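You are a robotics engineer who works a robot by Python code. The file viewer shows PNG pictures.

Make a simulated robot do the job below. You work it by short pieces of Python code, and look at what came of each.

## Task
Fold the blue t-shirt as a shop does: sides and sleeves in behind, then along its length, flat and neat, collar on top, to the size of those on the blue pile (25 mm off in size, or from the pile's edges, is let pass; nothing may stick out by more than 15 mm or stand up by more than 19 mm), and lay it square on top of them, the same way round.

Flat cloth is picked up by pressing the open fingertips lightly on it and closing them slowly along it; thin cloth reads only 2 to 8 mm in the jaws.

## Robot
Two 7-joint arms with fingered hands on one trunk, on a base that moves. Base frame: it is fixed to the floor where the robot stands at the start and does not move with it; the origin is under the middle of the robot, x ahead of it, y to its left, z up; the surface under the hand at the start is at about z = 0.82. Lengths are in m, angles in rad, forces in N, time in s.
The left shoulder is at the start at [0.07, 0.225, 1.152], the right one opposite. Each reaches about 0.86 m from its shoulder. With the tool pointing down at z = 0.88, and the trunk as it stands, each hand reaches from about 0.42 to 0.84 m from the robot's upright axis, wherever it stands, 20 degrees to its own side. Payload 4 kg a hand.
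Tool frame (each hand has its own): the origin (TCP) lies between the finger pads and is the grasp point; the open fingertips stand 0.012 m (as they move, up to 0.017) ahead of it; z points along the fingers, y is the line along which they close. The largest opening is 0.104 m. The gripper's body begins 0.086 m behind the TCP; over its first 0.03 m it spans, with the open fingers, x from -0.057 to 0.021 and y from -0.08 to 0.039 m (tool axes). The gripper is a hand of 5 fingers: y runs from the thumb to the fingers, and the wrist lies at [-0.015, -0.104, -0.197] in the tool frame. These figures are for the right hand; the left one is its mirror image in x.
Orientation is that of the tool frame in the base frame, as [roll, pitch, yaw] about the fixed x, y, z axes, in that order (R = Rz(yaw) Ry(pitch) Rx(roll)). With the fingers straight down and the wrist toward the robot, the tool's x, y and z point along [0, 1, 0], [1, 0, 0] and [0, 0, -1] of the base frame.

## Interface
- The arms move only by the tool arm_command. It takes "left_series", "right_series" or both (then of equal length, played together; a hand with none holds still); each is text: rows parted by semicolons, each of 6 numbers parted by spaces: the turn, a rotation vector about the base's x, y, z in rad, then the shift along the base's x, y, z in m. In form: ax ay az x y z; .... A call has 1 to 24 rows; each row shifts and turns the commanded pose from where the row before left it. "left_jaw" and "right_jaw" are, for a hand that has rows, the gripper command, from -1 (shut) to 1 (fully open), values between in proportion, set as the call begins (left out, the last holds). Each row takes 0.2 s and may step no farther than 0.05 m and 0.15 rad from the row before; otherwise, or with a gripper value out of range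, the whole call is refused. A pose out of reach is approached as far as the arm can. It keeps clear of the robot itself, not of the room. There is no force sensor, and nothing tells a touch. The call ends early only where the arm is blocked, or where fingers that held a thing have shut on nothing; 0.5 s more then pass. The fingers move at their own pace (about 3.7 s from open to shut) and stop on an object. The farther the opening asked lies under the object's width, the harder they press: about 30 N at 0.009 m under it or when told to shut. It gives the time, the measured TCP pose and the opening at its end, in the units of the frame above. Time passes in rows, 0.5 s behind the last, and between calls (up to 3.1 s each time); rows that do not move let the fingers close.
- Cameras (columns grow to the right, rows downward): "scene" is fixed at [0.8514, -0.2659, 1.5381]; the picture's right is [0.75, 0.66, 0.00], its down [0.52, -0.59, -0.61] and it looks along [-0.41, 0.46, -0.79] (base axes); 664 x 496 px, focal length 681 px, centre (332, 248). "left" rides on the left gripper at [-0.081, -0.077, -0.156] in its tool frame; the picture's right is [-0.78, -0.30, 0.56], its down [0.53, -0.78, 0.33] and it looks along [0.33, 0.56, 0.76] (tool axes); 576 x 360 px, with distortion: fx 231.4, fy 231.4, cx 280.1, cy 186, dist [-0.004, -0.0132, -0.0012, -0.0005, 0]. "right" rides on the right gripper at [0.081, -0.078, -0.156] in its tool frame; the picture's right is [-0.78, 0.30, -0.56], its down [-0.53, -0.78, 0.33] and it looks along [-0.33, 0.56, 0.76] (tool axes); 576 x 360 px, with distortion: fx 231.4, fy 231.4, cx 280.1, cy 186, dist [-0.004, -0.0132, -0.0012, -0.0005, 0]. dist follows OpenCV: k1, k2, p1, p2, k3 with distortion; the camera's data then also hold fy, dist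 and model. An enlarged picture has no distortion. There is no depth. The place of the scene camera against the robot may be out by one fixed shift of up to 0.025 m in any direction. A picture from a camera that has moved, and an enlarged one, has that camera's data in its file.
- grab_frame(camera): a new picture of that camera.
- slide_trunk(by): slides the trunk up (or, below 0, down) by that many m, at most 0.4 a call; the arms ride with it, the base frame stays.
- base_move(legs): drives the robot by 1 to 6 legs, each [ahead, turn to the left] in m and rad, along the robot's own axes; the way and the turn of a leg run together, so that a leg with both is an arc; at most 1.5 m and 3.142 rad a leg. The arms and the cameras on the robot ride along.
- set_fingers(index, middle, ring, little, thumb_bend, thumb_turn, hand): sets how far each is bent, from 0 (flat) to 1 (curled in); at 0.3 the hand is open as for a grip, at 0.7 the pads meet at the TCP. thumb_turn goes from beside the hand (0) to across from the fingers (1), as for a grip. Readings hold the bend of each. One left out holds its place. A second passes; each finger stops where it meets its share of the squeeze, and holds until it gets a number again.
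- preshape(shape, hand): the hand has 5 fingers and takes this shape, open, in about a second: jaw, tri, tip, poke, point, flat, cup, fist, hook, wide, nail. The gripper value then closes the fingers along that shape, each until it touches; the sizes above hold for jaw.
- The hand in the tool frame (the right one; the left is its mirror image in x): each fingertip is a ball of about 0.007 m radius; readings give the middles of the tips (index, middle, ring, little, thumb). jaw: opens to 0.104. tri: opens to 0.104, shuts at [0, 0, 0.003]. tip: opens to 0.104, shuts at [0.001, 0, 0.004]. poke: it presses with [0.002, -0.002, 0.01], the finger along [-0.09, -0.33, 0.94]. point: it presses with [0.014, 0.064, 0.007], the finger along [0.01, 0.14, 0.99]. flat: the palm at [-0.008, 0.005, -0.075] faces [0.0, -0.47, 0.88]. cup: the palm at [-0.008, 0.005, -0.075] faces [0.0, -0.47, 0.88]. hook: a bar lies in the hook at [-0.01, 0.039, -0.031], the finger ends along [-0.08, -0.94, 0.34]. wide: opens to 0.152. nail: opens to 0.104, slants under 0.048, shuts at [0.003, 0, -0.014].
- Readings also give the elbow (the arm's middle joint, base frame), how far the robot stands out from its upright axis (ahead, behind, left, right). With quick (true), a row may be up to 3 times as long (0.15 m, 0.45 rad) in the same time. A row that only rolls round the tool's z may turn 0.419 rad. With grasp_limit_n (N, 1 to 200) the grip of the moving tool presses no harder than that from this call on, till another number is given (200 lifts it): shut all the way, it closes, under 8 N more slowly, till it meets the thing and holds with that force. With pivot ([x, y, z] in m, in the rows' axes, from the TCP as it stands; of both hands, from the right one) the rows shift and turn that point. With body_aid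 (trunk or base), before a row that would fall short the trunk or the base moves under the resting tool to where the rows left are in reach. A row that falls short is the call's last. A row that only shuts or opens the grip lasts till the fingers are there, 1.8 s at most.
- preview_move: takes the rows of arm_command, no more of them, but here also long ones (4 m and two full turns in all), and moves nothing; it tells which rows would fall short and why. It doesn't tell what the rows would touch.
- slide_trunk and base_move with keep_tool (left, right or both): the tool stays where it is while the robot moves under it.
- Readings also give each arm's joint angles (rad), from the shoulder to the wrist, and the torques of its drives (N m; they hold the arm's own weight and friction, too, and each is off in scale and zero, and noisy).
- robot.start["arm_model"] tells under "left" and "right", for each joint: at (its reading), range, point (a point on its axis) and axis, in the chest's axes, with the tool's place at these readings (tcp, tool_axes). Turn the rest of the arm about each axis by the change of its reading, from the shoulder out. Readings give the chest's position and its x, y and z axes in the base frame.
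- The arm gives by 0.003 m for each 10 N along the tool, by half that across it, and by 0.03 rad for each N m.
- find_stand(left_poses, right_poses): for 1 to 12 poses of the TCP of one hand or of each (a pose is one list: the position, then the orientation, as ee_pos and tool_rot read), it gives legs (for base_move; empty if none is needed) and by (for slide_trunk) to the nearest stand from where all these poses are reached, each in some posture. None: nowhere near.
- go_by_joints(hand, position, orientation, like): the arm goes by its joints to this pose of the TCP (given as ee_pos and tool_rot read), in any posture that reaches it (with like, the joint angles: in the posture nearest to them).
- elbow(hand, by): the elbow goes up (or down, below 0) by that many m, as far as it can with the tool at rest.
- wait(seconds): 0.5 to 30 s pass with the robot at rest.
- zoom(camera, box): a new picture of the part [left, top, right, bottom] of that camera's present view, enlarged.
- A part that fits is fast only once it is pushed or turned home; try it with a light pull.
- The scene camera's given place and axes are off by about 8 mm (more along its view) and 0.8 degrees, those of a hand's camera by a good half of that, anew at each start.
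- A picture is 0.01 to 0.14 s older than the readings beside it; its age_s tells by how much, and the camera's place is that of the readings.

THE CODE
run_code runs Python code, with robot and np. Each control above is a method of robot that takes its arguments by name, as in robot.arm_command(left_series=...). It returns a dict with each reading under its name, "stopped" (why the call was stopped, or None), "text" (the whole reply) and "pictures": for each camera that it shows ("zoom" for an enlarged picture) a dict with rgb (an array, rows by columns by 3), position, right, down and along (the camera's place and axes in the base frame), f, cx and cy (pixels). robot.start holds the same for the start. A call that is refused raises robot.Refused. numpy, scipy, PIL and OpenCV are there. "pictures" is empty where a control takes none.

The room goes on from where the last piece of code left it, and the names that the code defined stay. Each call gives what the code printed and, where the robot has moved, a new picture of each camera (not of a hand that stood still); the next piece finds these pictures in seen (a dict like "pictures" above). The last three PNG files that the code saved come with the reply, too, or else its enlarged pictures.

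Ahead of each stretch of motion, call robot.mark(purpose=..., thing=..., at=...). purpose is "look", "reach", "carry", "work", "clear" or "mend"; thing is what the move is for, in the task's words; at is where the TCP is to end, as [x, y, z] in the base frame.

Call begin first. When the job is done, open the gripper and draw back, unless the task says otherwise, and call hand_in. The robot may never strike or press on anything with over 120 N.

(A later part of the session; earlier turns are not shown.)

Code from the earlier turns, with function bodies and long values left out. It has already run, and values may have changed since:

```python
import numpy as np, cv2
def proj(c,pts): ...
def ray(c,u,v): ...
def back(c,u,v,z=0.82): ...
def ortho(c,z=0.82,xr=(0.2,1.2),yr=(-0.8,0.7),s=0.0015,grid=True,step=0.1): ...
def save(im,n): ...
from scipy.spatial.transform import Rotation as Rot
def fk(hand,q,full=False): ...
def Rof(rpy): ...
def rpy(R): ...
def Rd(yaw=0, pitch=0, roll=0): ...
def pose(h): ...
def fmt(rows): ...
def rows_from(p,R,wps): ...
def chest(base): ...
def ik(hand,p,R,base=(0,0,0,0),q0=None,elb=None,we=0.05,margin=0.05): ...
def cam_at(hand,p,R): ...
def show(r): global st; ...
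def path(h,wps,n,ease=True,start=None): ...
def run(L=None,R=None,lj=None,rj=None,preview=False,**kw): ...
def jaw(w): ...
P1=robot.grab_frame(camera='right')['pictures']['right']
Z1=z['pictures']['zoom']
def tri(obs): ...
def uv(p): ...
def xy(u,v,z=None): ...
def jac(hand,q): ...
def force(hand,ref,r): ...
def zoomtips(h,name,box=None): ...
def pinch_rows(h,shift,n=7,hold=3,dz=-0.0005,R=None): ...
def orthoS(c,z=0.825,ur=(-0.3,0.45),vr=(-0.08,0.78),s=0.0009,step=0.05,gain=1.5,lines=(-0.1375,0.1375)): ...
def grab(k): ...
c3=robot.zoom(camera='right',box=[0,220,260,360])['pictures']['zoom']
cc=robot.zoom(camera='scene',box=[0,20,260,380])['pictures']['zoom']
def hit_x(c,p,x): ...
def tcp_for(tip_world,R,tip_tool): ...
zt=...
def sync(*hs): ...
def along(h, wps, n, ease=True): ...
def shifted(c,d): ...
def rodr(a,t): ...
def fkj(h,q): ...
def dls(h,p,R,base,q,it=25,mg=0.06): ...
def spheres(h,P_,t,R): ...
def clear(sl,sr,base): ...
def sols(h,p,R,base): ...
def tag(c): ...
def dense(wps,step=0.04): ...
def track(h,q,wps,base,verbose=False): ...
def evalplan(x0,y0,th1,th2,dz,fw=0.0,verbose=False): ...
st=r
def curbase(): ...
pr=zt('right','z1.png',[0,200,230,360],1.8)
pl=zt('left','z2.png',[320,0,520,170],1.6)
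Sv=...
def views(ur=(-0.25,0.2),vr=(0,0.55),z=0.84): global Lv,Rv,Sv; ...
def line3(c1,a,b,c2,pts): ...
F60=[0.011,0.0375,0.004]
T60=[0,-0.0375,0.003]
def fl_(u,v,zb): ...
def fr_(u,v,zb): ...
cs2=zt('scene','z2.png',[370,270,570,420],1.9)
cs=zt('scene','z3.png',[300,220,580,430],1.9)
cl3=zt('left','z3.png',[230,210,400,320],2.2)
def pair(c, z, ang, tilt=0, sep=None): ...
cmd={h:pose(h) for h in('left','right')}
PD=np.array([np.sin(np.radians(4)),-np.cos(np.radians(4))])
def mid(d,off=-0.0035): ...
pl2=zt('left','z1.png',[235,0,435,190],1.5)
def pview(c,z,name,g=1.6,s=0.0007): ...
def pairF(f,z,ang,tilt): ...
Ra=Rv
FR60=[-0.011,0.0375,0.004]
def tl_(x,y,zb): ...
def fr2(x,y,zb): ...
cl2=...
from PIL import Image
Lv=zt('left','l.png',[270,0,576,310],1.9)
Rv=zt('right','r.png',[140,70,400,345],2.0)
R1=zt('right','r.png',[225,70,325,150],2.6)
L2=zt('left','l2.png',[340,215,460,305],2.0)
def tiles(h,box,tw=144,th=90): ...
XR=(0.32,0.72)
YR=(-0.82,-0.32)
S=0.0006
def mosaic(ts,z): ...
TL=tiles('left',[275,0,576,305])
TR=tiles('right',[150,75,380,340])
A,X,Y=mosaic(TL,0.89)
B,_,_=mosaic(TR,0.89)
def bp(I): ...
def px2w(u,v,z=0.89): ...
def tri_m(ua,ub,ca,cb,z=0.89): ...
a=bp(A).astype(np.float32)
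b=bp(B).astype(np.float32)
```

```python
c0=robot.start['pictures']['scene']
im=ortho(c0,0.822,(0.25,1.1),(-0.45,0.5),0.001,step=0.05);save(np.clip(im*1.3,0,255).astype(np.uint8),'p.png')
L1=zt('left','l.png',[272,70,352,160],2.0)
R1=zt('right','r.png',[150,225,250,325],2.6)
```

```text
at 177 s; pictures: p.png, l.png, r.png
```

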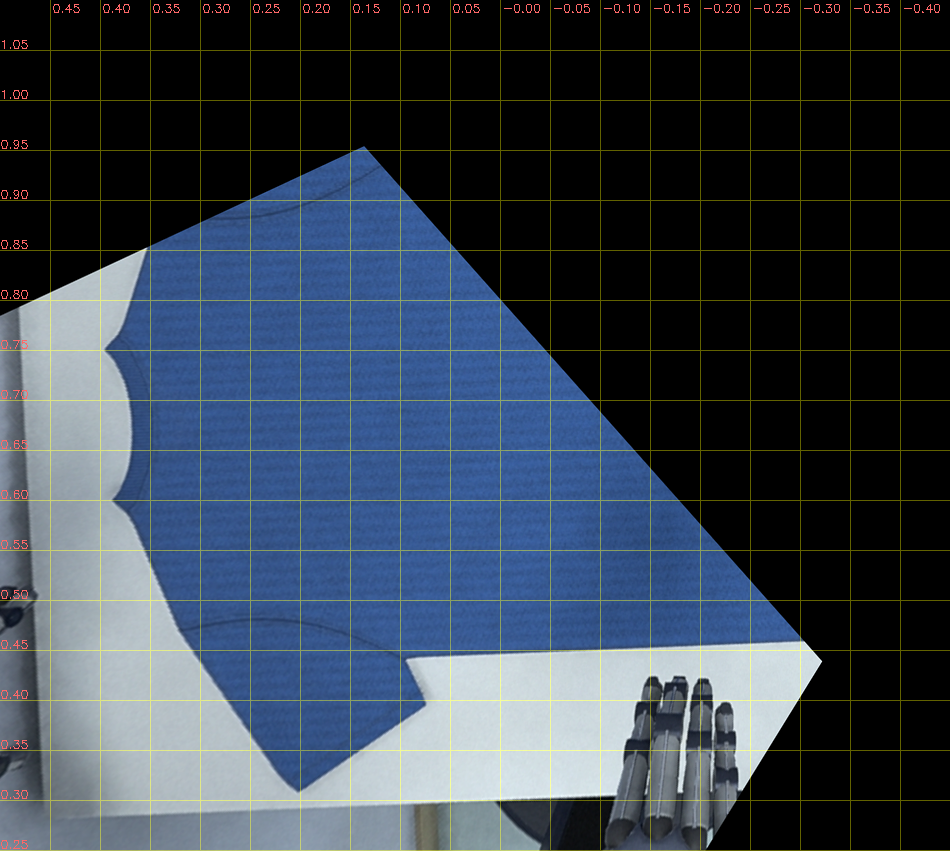

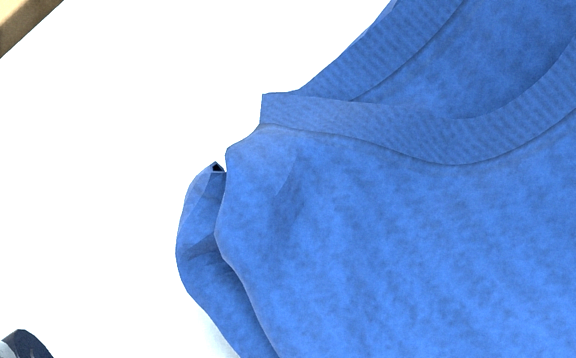

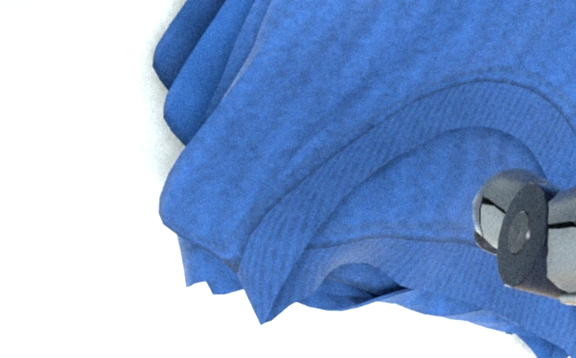

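```python
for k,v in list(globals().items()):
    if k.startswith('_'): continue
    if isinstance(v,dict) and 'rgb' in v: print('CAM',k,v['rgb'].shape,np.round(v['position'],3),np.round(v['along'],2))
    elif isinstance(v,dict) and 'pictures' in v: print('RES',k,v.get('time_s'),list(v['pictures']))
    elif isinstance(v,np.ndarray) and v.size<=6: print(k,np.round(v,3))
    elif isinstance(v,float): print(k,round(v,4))
import os;print(sorted((os.path.getmtime(f),f) for f in os.listdir('.') if f.endswith('.png')))
```

```text
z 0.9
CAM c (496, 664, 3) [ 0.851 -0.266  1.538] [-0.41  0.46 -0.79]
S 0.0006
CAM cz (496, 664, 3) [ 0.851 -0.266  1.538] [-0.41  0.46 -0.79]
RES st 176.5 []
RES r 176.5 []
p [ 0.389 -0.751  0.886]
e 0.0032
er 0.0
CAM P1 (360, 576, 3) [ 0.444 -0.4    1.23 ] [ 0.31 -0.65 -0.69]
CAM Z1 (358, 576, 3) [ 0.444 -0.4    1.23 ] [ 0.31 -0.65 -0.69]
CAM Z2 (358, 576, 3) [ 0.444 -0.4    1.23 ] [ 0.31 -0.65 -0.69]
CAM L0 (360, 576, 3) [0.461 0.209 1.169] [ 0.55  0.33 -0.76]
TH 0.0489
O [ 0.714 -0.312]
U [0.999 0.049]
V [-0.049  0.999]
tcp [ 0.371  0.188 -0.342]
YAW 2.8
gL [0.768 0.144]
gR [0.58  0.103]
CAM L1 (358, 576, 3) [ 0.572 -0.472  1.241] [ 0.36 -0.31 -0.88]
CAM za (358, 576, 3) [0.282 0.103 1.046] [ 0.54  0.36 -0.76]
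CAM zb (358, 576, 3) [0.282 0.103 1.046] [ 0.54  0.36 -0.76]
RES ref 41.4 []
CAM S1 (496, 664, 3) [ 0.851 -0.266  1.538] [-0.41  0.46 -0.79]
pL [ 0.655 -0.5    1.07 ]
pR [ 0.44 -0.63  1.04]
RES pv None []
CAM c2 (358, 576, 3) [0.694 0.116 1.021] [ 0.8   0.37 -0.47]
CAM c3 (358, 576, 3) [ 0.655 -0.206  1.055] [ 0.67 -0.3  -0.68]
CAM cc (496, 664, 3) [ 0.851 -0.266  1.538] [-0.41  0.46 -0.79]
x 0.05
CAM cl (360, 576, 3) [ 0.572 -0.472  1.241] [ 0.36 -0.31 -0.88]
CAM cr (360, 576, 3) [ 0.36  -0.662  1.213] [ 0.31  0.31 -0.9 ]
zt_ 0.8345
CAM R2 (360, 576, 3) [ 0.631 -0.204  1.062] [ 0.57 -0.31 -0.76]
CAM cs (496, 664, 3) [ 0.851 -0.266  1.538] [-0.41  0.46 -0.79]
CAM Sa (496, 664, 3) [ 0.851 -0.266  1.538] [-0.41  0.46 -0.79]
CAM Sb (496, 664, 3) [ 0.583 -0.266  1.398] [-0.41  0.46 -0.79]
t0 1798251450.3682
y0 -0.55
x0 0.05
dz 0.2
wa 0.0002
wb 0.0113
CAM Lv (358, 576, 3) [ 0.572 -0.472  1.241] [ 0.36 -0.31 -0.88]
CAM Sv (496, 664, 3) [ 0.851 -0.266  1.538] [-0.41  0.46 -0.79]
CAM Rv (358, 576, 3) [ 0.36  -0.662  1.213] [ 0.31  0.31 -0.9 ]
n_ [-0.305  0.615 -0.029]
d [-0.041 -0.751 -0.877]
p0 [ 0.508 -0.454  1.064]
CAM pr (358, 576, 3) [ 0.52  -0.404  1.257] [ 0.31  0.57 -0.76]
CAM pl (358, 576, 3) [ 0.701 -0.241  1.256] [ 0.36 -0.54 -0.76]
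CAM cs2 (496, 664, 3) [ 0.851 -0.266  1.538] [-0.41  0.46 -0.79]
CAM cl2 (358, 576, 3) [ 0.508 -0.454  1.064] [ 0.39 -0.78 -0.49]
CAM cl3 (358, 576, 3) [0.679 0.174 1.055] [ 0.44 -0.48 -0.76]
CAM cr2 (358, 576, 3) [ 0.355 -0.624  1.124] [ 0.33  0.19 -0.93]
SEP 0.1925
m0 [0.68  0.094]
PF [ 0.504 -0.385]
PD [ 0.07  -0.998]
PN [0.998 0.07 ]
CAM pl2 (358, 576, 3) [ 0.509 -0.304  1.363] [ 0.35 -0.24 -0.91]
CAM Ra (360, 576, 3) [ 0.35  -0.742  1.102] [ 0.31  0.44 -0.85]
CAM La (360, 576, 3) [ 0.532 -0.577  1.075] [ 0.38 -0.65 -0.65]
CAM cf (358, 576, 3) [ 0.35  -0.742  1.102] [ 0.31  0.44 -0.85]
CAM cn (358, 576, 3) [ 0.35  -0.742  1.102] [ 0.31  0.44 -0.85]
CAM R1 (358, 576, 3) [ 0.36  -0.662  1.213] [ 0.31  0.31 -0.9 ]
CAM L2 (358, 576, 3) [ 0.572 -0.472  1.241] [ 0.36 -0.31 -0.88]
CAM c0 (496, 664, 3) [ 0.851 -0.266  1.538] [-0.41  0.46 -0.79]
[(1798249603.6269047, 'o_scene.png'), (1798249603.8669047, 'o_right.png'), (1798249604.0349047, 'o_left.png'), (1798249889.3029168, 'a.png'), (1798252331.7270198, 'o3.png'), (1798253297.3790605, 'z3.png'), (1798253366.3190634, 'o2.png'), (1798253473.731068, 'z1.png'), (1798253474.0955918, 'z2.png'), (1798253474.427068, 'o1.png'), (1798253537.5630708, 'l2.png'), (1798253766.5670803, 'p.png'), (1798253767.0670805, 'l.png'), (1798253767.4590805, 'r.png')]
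at 177 s; pictures: none, as the robot has not moved
```

```python
def o2(c,z,g=1.4): return np.clip(ortho(c,z,(0.45,0.95),(-0.45,0.48),0.0015,step=0.05)*g,0,255).astype(np.uint8)
save(np.vstack([np.hstack([o2(c3,0.825),o2(P1,0.823)]),np.hstack([o2(cs2,0.835),o2(Sv,0.835)]),np.hstack([o2(cs,0.835),o2(cc,0.835)])]),'p.png')
save(np.vstack([np.hstack([np.clip(c['rgb'][:358]*1.7,0,255).astype(np.uint8) for c in cs_]) for cs_ in [(pr,pl),(cl2,cl3),(pl2,Ra)]]),'l.png')
print(np.round(ortho(Z1,0.856,(0.28,0.78),(-0.85,-0.25),0.0007).shape))
pview(Z1,0.856,'r.png')
```

```text
[715 858   3]
at 177 s; pictures: p.png, l.png, r.png
```

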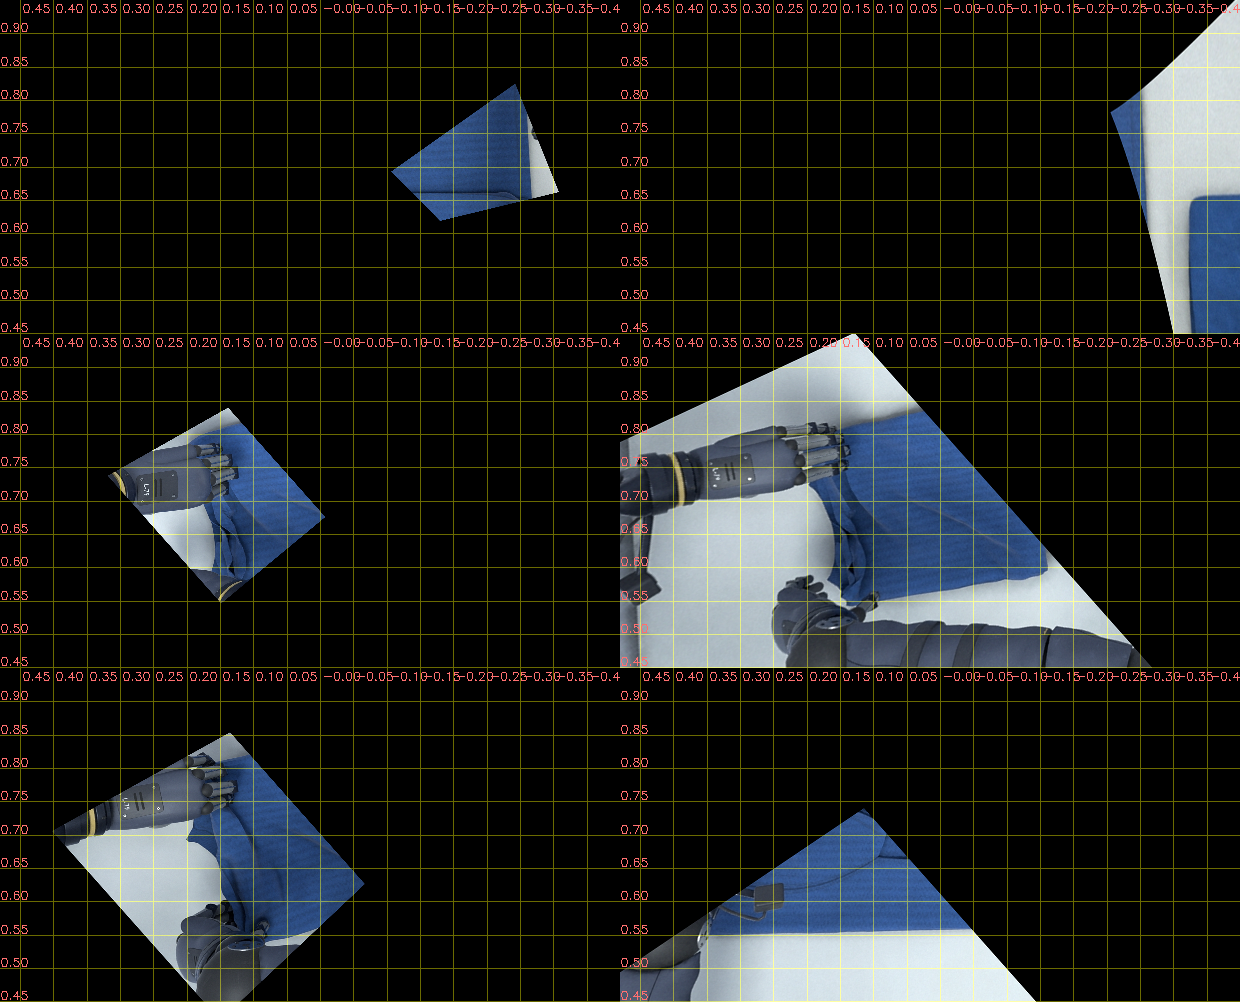

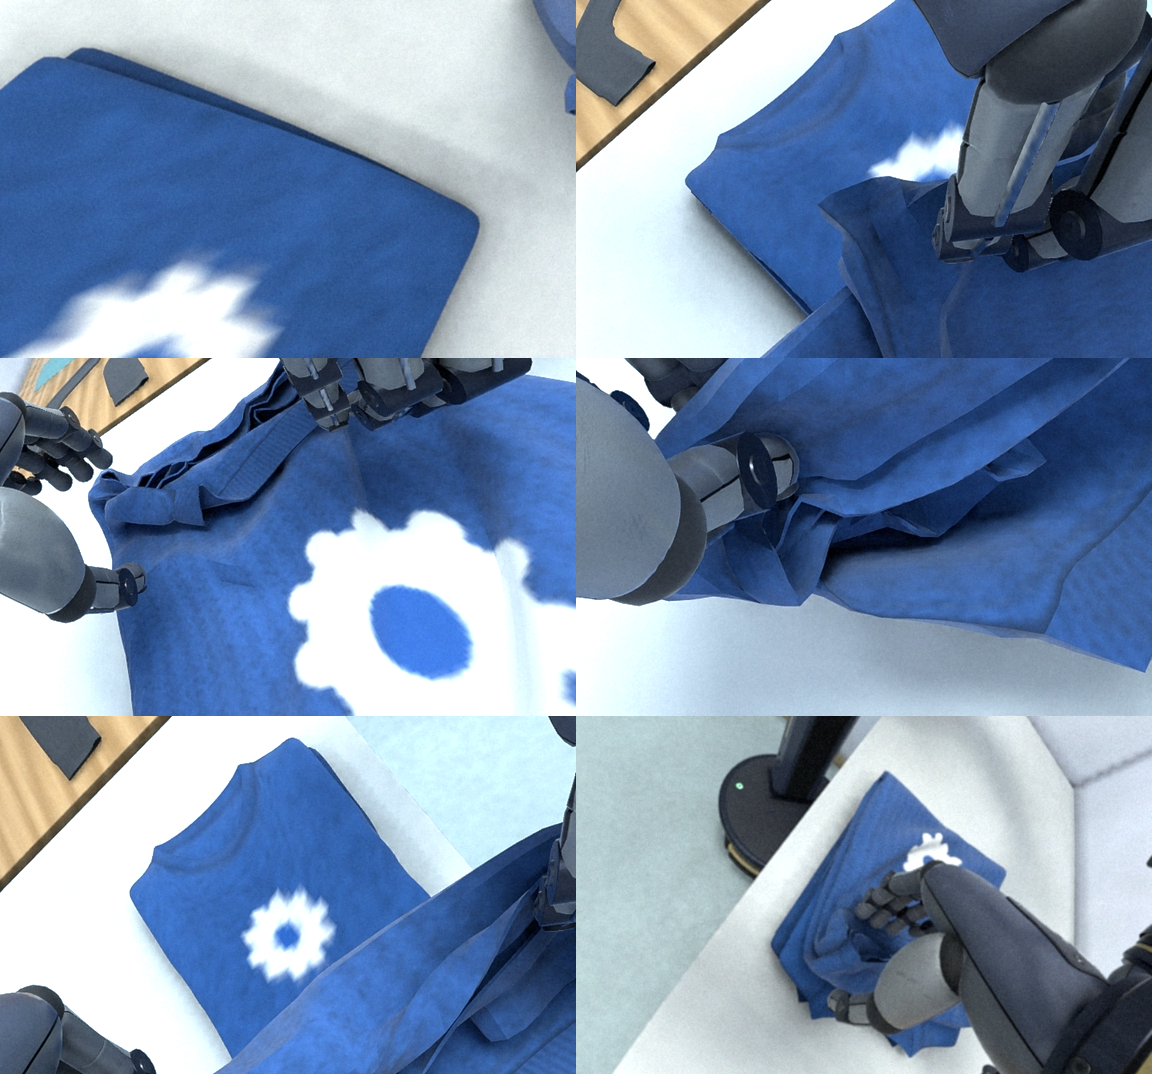

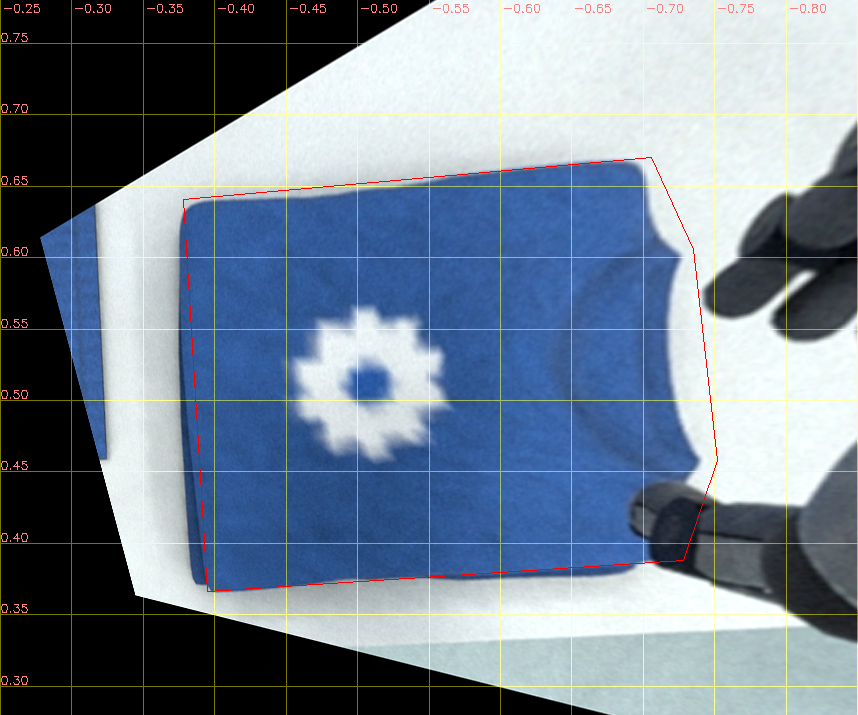

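```python
RLp=Rd(-81,0);RRp=Rd(99,0)
gLp=np.array([0.599,-0.491]);gRp=np.array([0.407,-0.529])
for nm,g,R,sx in(('L',gLp,RLp,-1),('R',gRp,RRp,1)):
    print(nm,[np.round(np.r_[g,0.882]+R@np.array([sx*t[0],t[1],t[2]]),3).tolist() for t in ([0.006,0.059,0.003],[-0.028,0.06,0],[0,-0.06,0.002])])
wl=along('left',[(np.r_[gLp+[0.01,0],0.965],Rd(-82,-3)),(np.r_[gLp,0.91],RLp)],8)
wr=along('right',[(np.r_[gRp+[0.003,-0.015],0.96],Rd(98,-3)),(np.r_[gRp,0.91],RRp)],8)
for z in (0.902,0.894,0.887,0.882):
    wl.append((np.r_[gLp,z],RLp));wr.append((np.r_[gRp,z],RRp))
pv=run(wl,wr,preview=True)
```

```text
L [[0.602, -0.55, 0.879], [0.636, -0.546, 0.882], [0.59, -0.432, 0.88]]
R [[0.392, -0.472, 0.879], [0.425, -0.465, 0.882], [0.416, -0.588, 0.88]]
every row is in reach
left fingertips at the last pose, as now bent (base frame): [[0.599, -0.528, 0.878], [0.616, -0.526, 0.878], [0.632, -0.524, 0.882], [0.648, -0.523, 0.894], [0.593, -0.453, 0.879]]
right fingertips at the last pose, as now bent (base frame): [[0.394, -0.494, 0.878], [0.411, -0.491, 0.878], [0.427, -0.488, 0.882], [0.441, -0.483, 0.894], [0.412, -0.567, 0.879]]
at 177 s; pictures: scene
```

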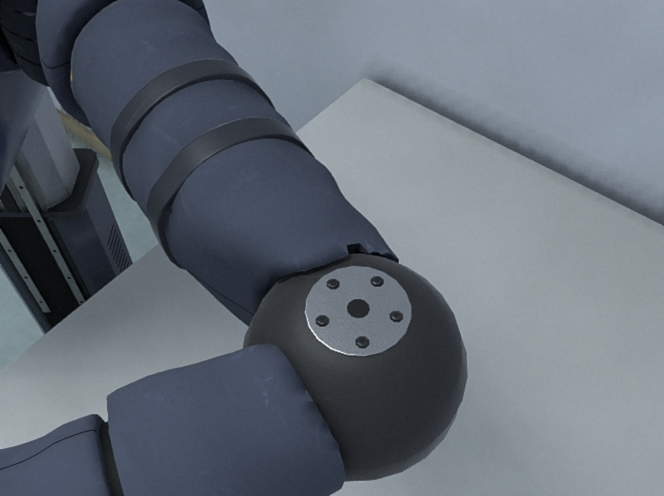

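```python
robot.mark(purpose='reach',thing='blue t-shirt',at=[0.599,-0.491,0.882])
r=run(wl,wr,1,1)
Lv=zt('left','l.png',[200,0,576,360],1.8);Rv=zt('right','r.png',[0,0,400,360],2.2)
print(r['left_fingertips'],r['right_fingertips'])
```

```text
t 179.4 stopped None
left [ 0.599  -0.4909  0.8831] cmd err [0.     0.0001 0.0011] rot [-3.14, -0.003, 0.159] w 0.103 elb [0.757, -0.134, 1.165]
   q [1.107, 0.658, -1.698, 1.915, 0.51, -0.922, 1.037] tq [15.72, 2.33, 6.16, 1.45, -0.55, 0.41, 0.04]
right [ 0.4062 -0.5293  0.8828] cmd err [-0.0008 -0.0003  0.0008] rot [3.138, 0.0, -2.985] w 0.098 elb [0.13, -0.652, 1.118]
   q [0.888, 0.623, -1.285, 1.655, 1.669, -1.518, -1.653] tq [12.41, 2.1, 5.22, 3.18, 0.57, -0.05, -0.11]
base [0.2439, -0.1721, -0.855] chest [0.2416, -0.1686, 1.2897] out [0.56, 0.27, 0.48, 0.48]
[[-0.0058, 0.0574, 0.0036], [0.0114, 0.0584, 0.0041], [0.0269, 0.0592, 0.0003], [0.0432, 0.0551, -0.0181], [0.0, -0.0603, 0.0007]] [[0.0045, 0.0559, 0.0046], [-0.0108, 0.0599, 0.0048], [-0.0269, 0.0602, 0.0006], [-0.0433, 0.0538, -0.0169], [0.0006, -0.0602, 0.0003]]
at 180 s; pictures: scene, right, left, l.png, r.png
```

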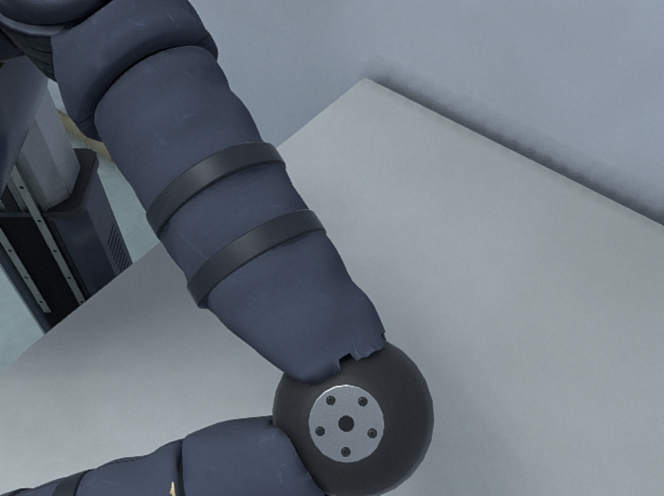

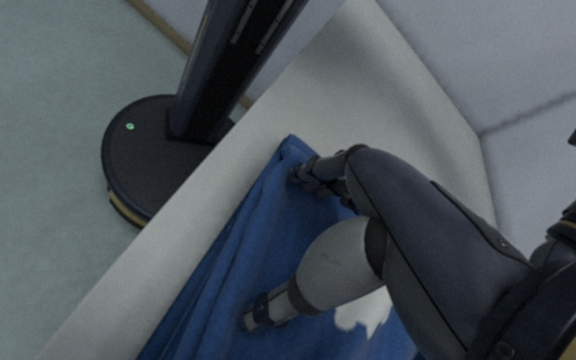

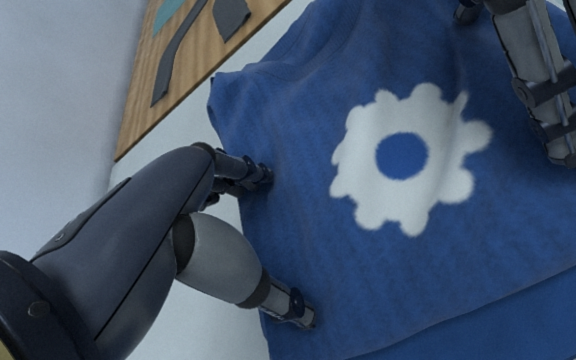

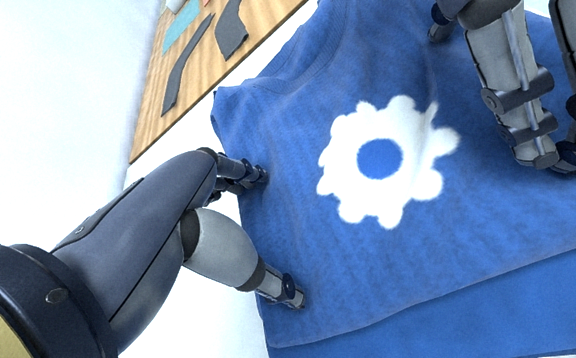

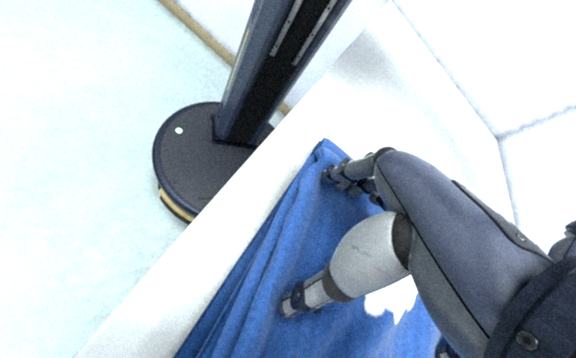

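```python
La=Lv;Ra=Rv
def rigid(h,ang,c,sh,extra=(0,0),dz=0):
    p,R=cmd[h];Q=Rot.from_euler('z',ang,degrees=True).as_matrix();c=np.r_[c,0]
    return (Q@(p-c)+c+np.r_[np.array(sh)+np.array(extra),dz],Q@R)
eL=rigid('left',-5,(0.515,-0.58),-PD*0.018,(0.002,0),-0.0005);eR=rigid('right',-5,(0.515,-0.58),-PD*0.018,(-0.003,0),-0.0005)
print(eL[0],eR[0])
wl=path('left',[eL],7);wr=path('right',[eR],7)
pv=run(wl,wr,preview=True)
if 'every row' in pv['text']:
    robot.mark(purpose='work',thing='blue t-shirt',at=list(eL[0]))
    r=run(wl,wr)
    Lv=zt('left','l.png',[200,0,576,360],1.8);Rv=zt('right','r.png',[0,0,400,360],2.2)
    pview(La,0.88,'a.png');pview(Lv,0.88,'b.png')
    save(np.hstack([np.array(Image.open(f))[150:650,100:600] for f in('a.png','b.png')]),'p.png')
```

```text
[ 0.6072 -0.4807  0.8815] [ 0.4076 -0.5018  0.8815]
every row is in reach
left fingertips at the last pose, as now bent (base frame): [[0.605, -0.538, 0.879], [0.622, -0.539, 0.878], [0.639, -0.538, 0.881], [0.654, -0.535, 0.901], [0.603, -0.421, 0.88]]
right fingertips at the last pose, as now bent (base frame): [[0.397, -0.452, 0.876], [0.413, -0.443, 0.877], [0.43, -0.441, 0.881], [0.446, -0.445, 0.899], [0.411, -0.562, 0.88]]
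t 183.8 stopped None
left [ 0.6068 -0.4814  0.8823] cmd err [-0.0004 -0.0007  0.0008] rot [3.138, -0.005, 0.07] w 0.103 elb [0.763, -0.12, 1.175]
   q [1.126, 0.707, -1.724, 1.918, 0.553, -0.826, 0.93] tq [16.56, 2.77, 6.17, 0.98, -0.46, 0.37, -0.05]
right [ 0.4069 -0.5024  0.8813] cmd err [-0.0007 -0.0006 -0.0002] rot [3.138, 0.002, -3.066] w 0.0954 elb [0.124, -0.649, 1.115]
   q [0.862, 0.634, -1.302, 1.735, 1.644, -1.431, -1.525] tq [11.71, 1.3, 5.24, 3.77, 0.82, 0.01, -0.1]
base [0.2439, -0.1721, -0.855] chest [0.2416, -0.169, 1.2907] out [0.56, 0.27, 0.49, 0.48]
at 184 s; pictures: scene, right, left, a.png, b.png, p.png
```

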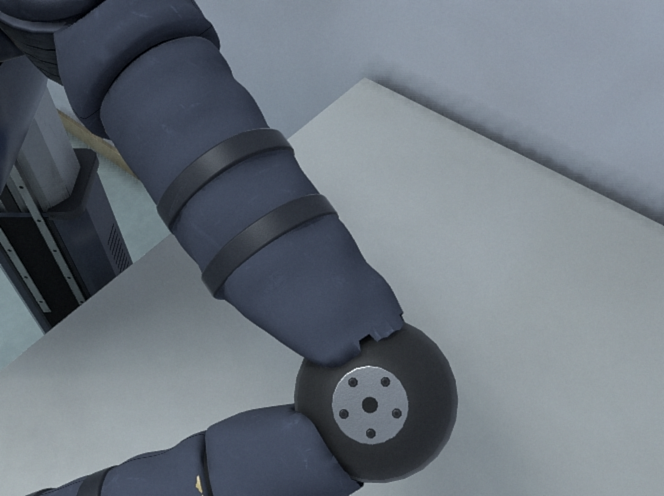

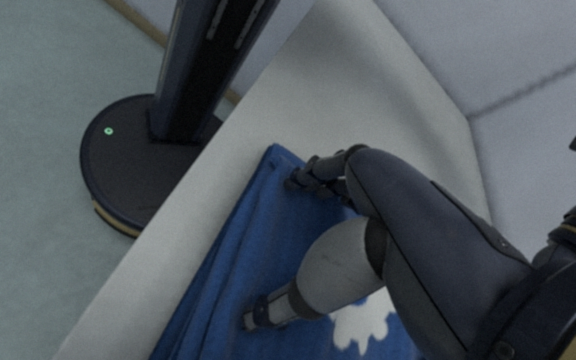

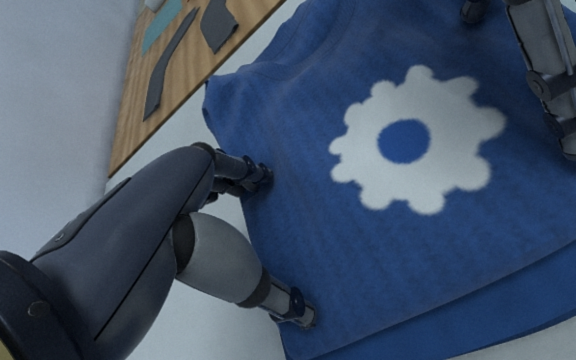

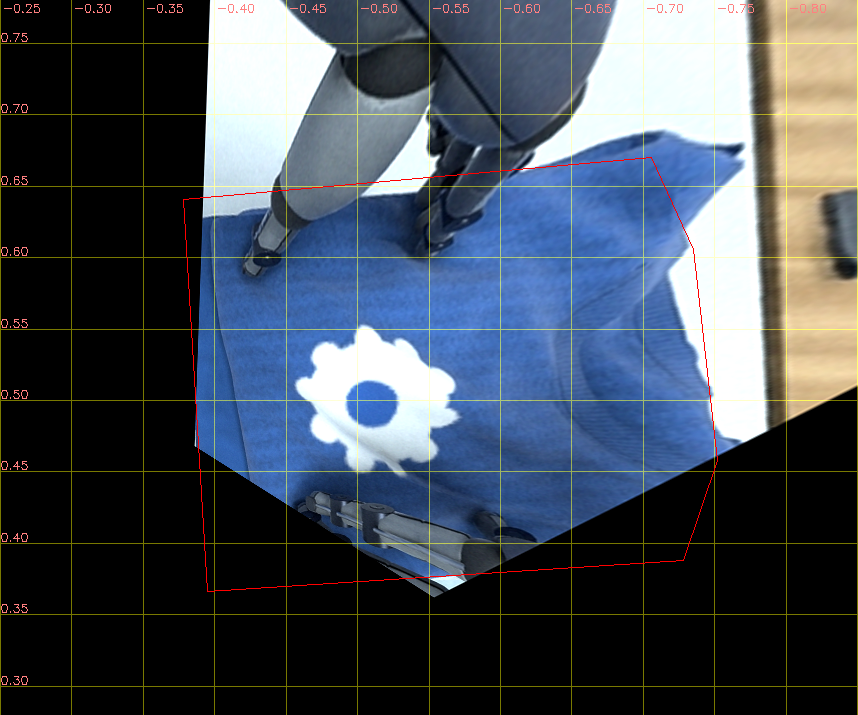

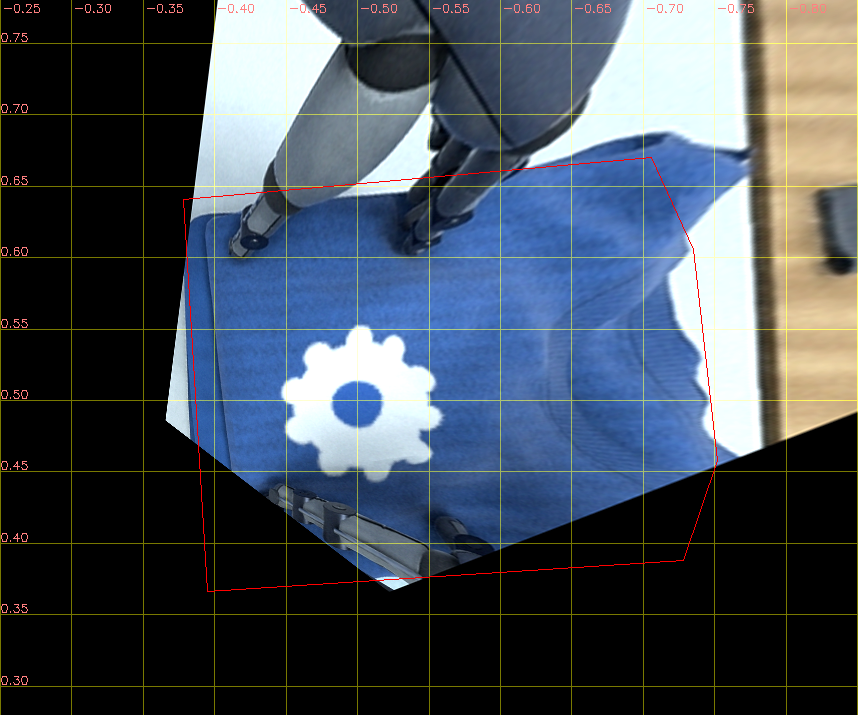

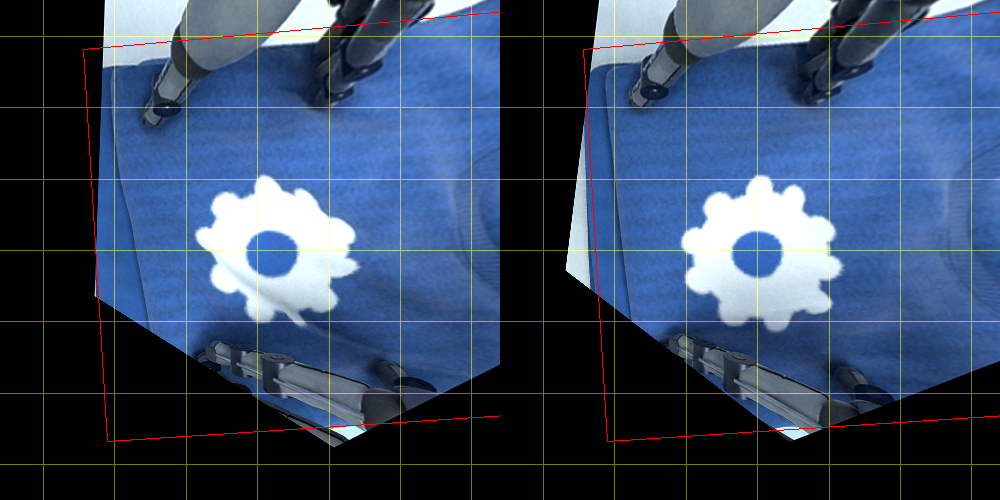

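```python
R1=zt('right','r.png',[225,120,345,230],2.6)
L1=zt('left','l.png',[190,0,360,130],2.0)
pview(Rv,0.875,'p.png',2.2)
print(Lv['position'],Rv['position'])
```

```text
[ 0.5199 -0.4092  1.0378] [ 0.3313 -0.5864  1.0378]
at 186 s; pictures: r.png, l.png, p.png
```

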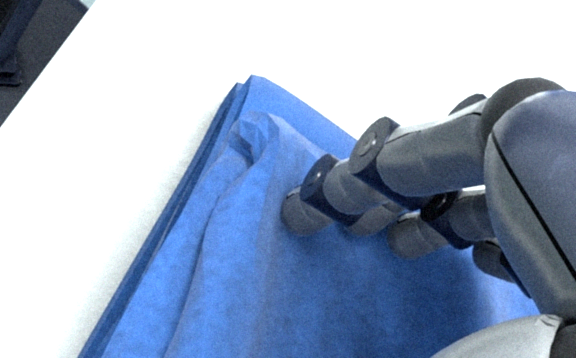

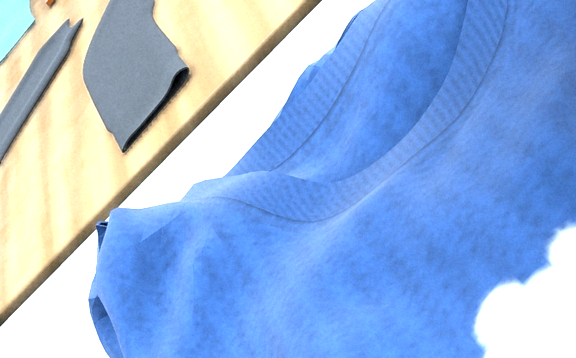

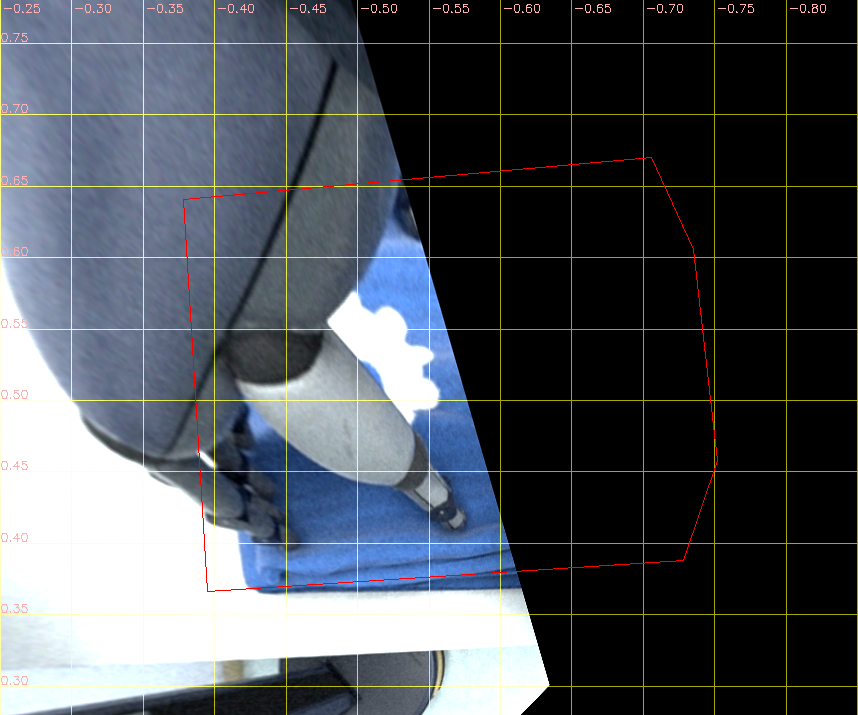

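```python
La=Lv;Ra=Rv
eL=(cmd['left'][0]+[0.003,0.008,-0.0005],cmd['left'][1]);eR=(cmd['right'][0]+[-0.003,0.023,-0.0015],cmd['right'][1])
wl=path('left',[eL],7);wr=path('right',[eR],7)
pv=run(wl,wr,preview=True)
if 'every row' in pv['text']:
    robot.mark(purpose='work',thing='blue t-shirt',at=list(eR[0]))
    r=run(wl,wr)
    print(r['left_fingertips'],r['right_fingertips'])
    Lv=zt('left','l.png',[200,0,576,360],1.8);Rv=zt('right','r.png',[0,0,400,360],2.2)
    pview(Lv,0.88,'l.png');pview(Rv,0.875,'p.png',2.2)
    R1=zt('right','r.png',[225,120,345,230],2.6)
```

```text
every row is in reach
left fingertips at the last pose, as now bent (base frame): [[0.608, -0.53, 0.878], [0.624, -0.531, 0.877], [0.641, -0.531, 0.881], [0.657, -0.527, 0.9], [0.606, -0.413, 0.879]]
right fingertips at the last pose, as now bent (base frame): [[0.395, -0.433, 0.875], [0.411, -0.42, 0.876], [0.427, -0.418, 0.88], [0.443, -0.419, 0.899], [0.408, -0.538, 0.879]]
t 190.3 stopped None
left [ 0.6098 -0.4726  0.8816] cmd err [-0.0004  0.0001  0.0006] rot [3.138, -0.005, 0.068] w 0.096 elb [0.765, -0.111, 1.175]
   q [1.119, 0.735, -1.726, 1.939, 0.543, -0.819, 0.929] tq [14.92, 2.0, 5.96, 0.49, -0.53, 0.3, 0.0]
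right [ 0.4045 -0.4794  0.88  ] cmd err [-0.0001 -0.0006 -0.    ] rot [3.138, 0.002, -3.066] w 0.0941 elb [0.124, -0.646, 1.109]
   q [0.843, 0.625, -1.314, 1.791, 1.611, -1.407, -1.466] tq [11.2, 2.15, 4.66, 4.13, 0.79, -0.01, -0.07]
base [0.2439, -0.1721, -0.855] chest [0.2416, -0.1689, 1.2907] out [0.55, 0.27, 0.5, 0.47]
[[-0.0058, 0.0574, 0.0036], [0.0108, 0.0599, 0.0043], [0.0269, 0.0592, 0.0003], [0.0435, 0.0561, -0.0191], [0.0, -0.0568, 0.0023]] [[0.0055, 0.0489, 0.0046], [-0.0108, 0.0599, 0.0048], [-0.0269, 0.0602, 0.0006], [-0.0426, 0.0571, -0.0193], [0.0005, -0.0596, 0.0007]]
at 191 s; pictures: scene, right, left, l.png, p.png, r.png
```

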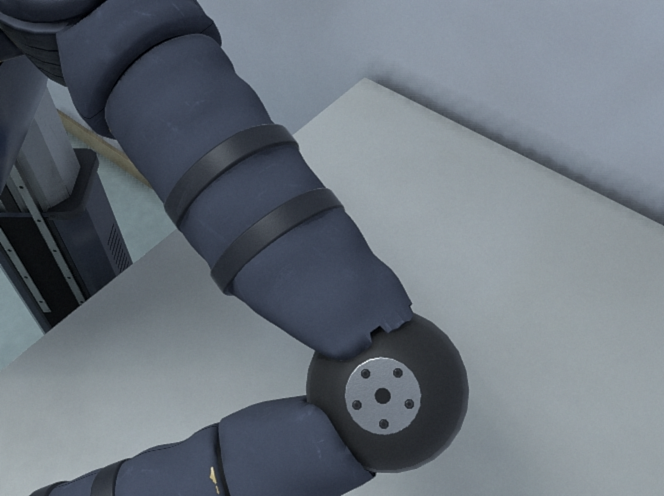

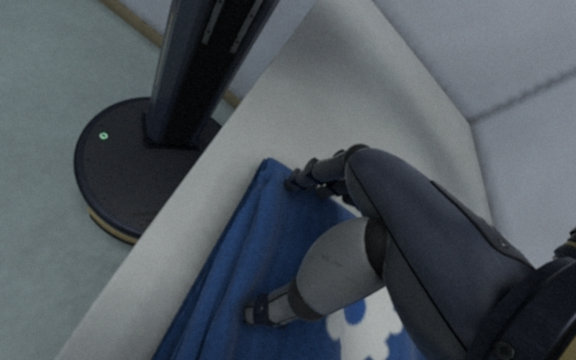

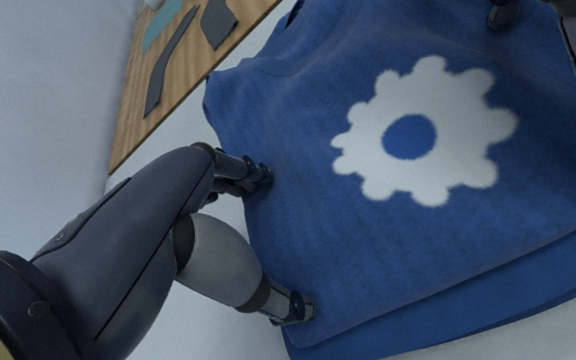

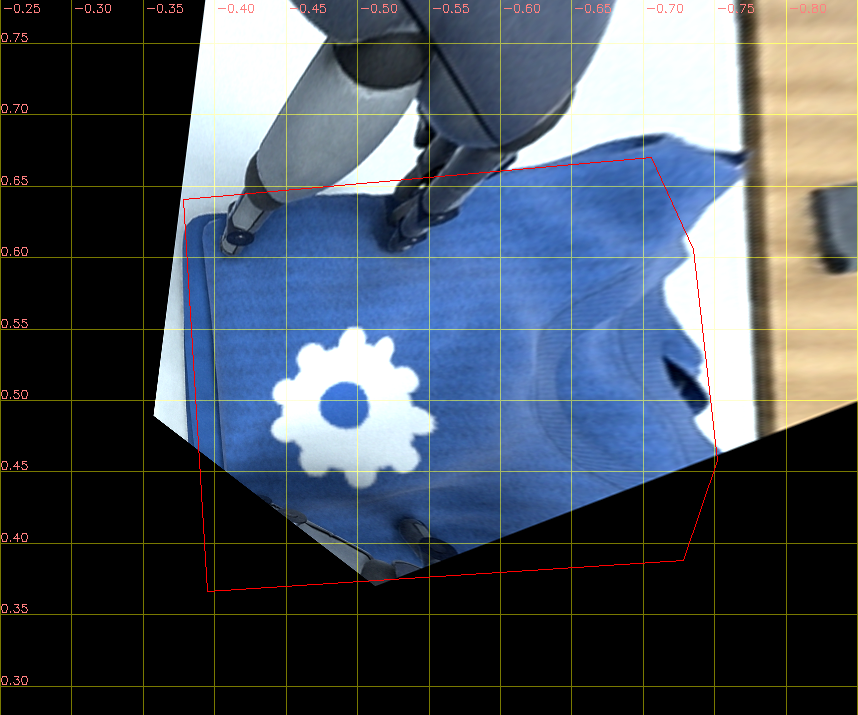

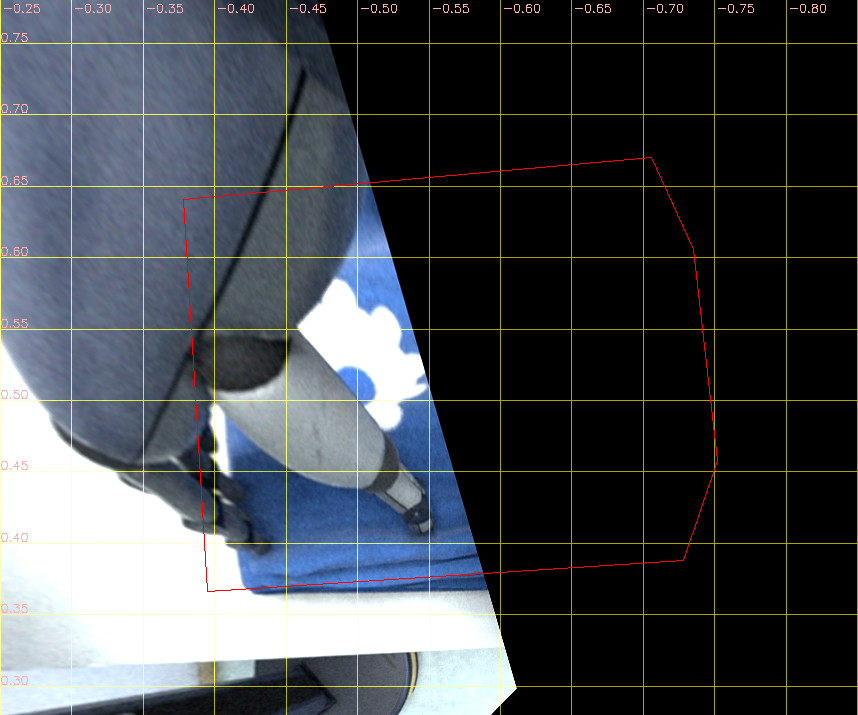

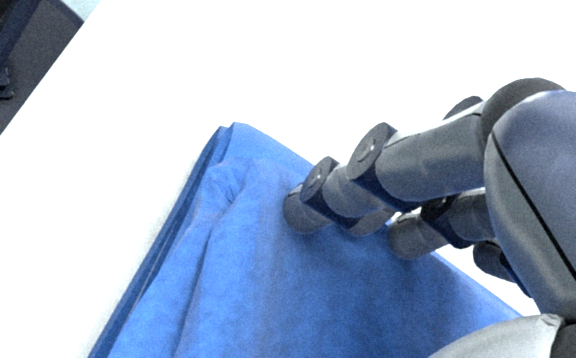

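```python
RLf=Rd(-86,35);RRf=Rd(95,-35)
print((RLf@[0,0,1]).round(2),(RRf@[0,0,1]).round(2))
hL=np.array([0.604,-0.405,0.925]);hR=np.array([0.408,-0.43,0.925])
w1l=path('left',[(cmd['left'][0]+[0,0,0.03],cmd['left'][1])],2,ease=False);w1r=path('right',[(cmd['right'][0]+[0,0,0.03],cmd['right'][1])],2,ease=False)
w2l=path('left',[((w1l[-1][0]+hL)/2+[0,0,0.02],Rd(-86,15)),(hL,RLf)],8,start=w1l[-1]);w2r=path('right',[((w1r[-1][0]+hR)/2+[0,0,0.02],Rd(94.5,-15)),(hR,RRf)],8,start=w1r[-1])
tl=[(hL+[0,-0.005,-0.04],RLf),(hL+[0,-0.015,-0.052],RLf),(hL+[0,0.03,-0.045],RLf),(hL+[0,0.06,-0.03],RLf)]
tr=[(hR+[0,-0.005,-0.04],RRf),(hR+[0,-0.015,-0.052],RRf),(hR+[0,0.03,-0.045],RRf),(hR+[0,0.07,-0.03],RRf)]
pv=run(w1l+w2l+tl,w1r+w2r+tr,preview=True)
```

```text
[ 0.04 -0.57 -0.82] [ 0.05 -0.57 -0.82]
every row is in reach
left fingertips at the last pose, as now bent (base frame): [[0.601, -0.394, 0.925], [0.618, -0.395, 0.925], [0.634, -0.392, 0.929], [0.649, -0.378, 0.943], [0.6, -0.301, 0.862]]
right fingertips at the last pose, as now bent (base frame): [[0.398, -0.323, 0.862], [0.414, -0.314, 0.858], [0.43, -0.309, 0.861], [0.445, -0.299, 0.878], [0.41, -0.406, 0.926]]
at 193 s; pictures: scene
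```

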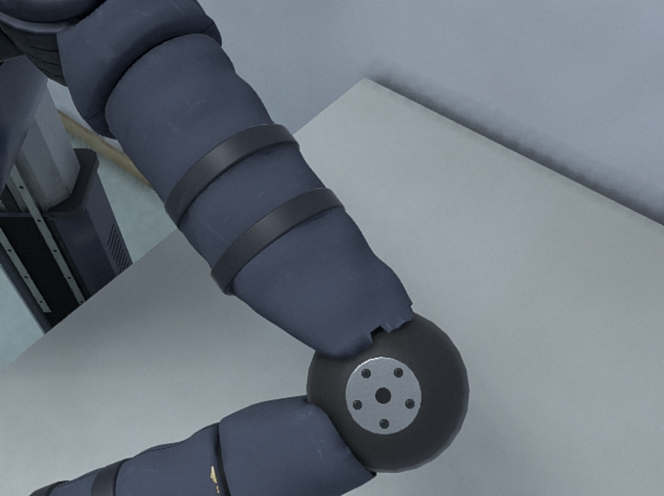

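```python
robot.mark(purpose='reach',thing='blue t-shirt',at=list(hL))
r=run(w1l,w1r)
r=run(w2l,w2r,jaw(0.045),jaw(0.045))
print(r['left_fingertips'],r['right_fingertips'])
Lv=zt('left','l.png',[150,0,576,360],1.8);Rv=zt('right','r.png',[0,0,430,360],2.2)
```

```text
t 194.3 stopped None
left [ 0.6102 -0.4727  0.9113] cmd err [0.     0.     0.0003] rot [-3.14, 0.0, 0.07] w 0.095 elb [0.771, -0.111, 1.194]
   q [1.192, 0.754, -1.724, 1.995, 0.623, -0.859, 0.918] tq [17.42, 1.98, 6.67, 1.01, -0.46, 0.71, 0.0]
right [ 0.4039 -0.4792  0.9095] cmd err [-0.0007 -0.0004 -0.0005] rot [3.14, 0.002, -3.068] w 0.099 elb [0.123, -0.652, 1.118]
   q [0.878, 0.641, -1.288, 1.852, 1.646, -1.443, -1.408] tq [12.4, 1.44, 5.56, 3.36, 0.82, 0.02, -0.1]
base [0.2439, -0.1721, -0.855] chest [0.2418, -0.169, 1.2902] out [0.55, 0.27, 0.5, 0.48]
t 196.4 stopped None
left [ 0.6033 -0.4051  0.9252] cmd err [-0.0007 -0.0001  0.0002] rot [2.531, -0.004, 0.069] w 0.0452 elb [0.722, 0.057, 1.142]
   q [0.447, 1.101, -1.344, 2.19, -0.824, -0.508, 1.681] tq [7.61, 6.68, 4.86, 3.8, -0.67, -0.22, 0.09]
right [ 0.4077 -0.4305  0.925 ] cmd err [-0.0003 -0.0005  0.    ] rot [-2.532, 0.006, -3.056] w 0.0432 elb [0.215, -0.635, 1.119]
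   q [0.997, 0.374, -1.569, 2.169, 1.03, -1.662, -0.747] tq [11.28, -0.21, 5.35, 4.15, 0.14, 0.06, -0.12]
base [0.2439, -0.1722, -0.855] chest [0.2418, -0.1687, 1.2902] out [0.47, 0.27, 0.58, 0.38]
[[-0.006, 0.03, 0.0039], [0.0114, 0.029, 0.0032], [0.0281, 0.0304, -0.0001], [0.0426, 0.0314, -0.012], [-0.0005, -0.0304, 0.0023]] [[0.0057, 0.0294, 0.0039], [-0.0109, 0.0292, 0.0044], [-0.0274, 0.0298, 0.0001], [-0.0433, 0.0318, -0.0116], [-0.0004, -0.0299, 0.0026]]
at 196 s; pictures: scene, right, left, l.png, r.png
```

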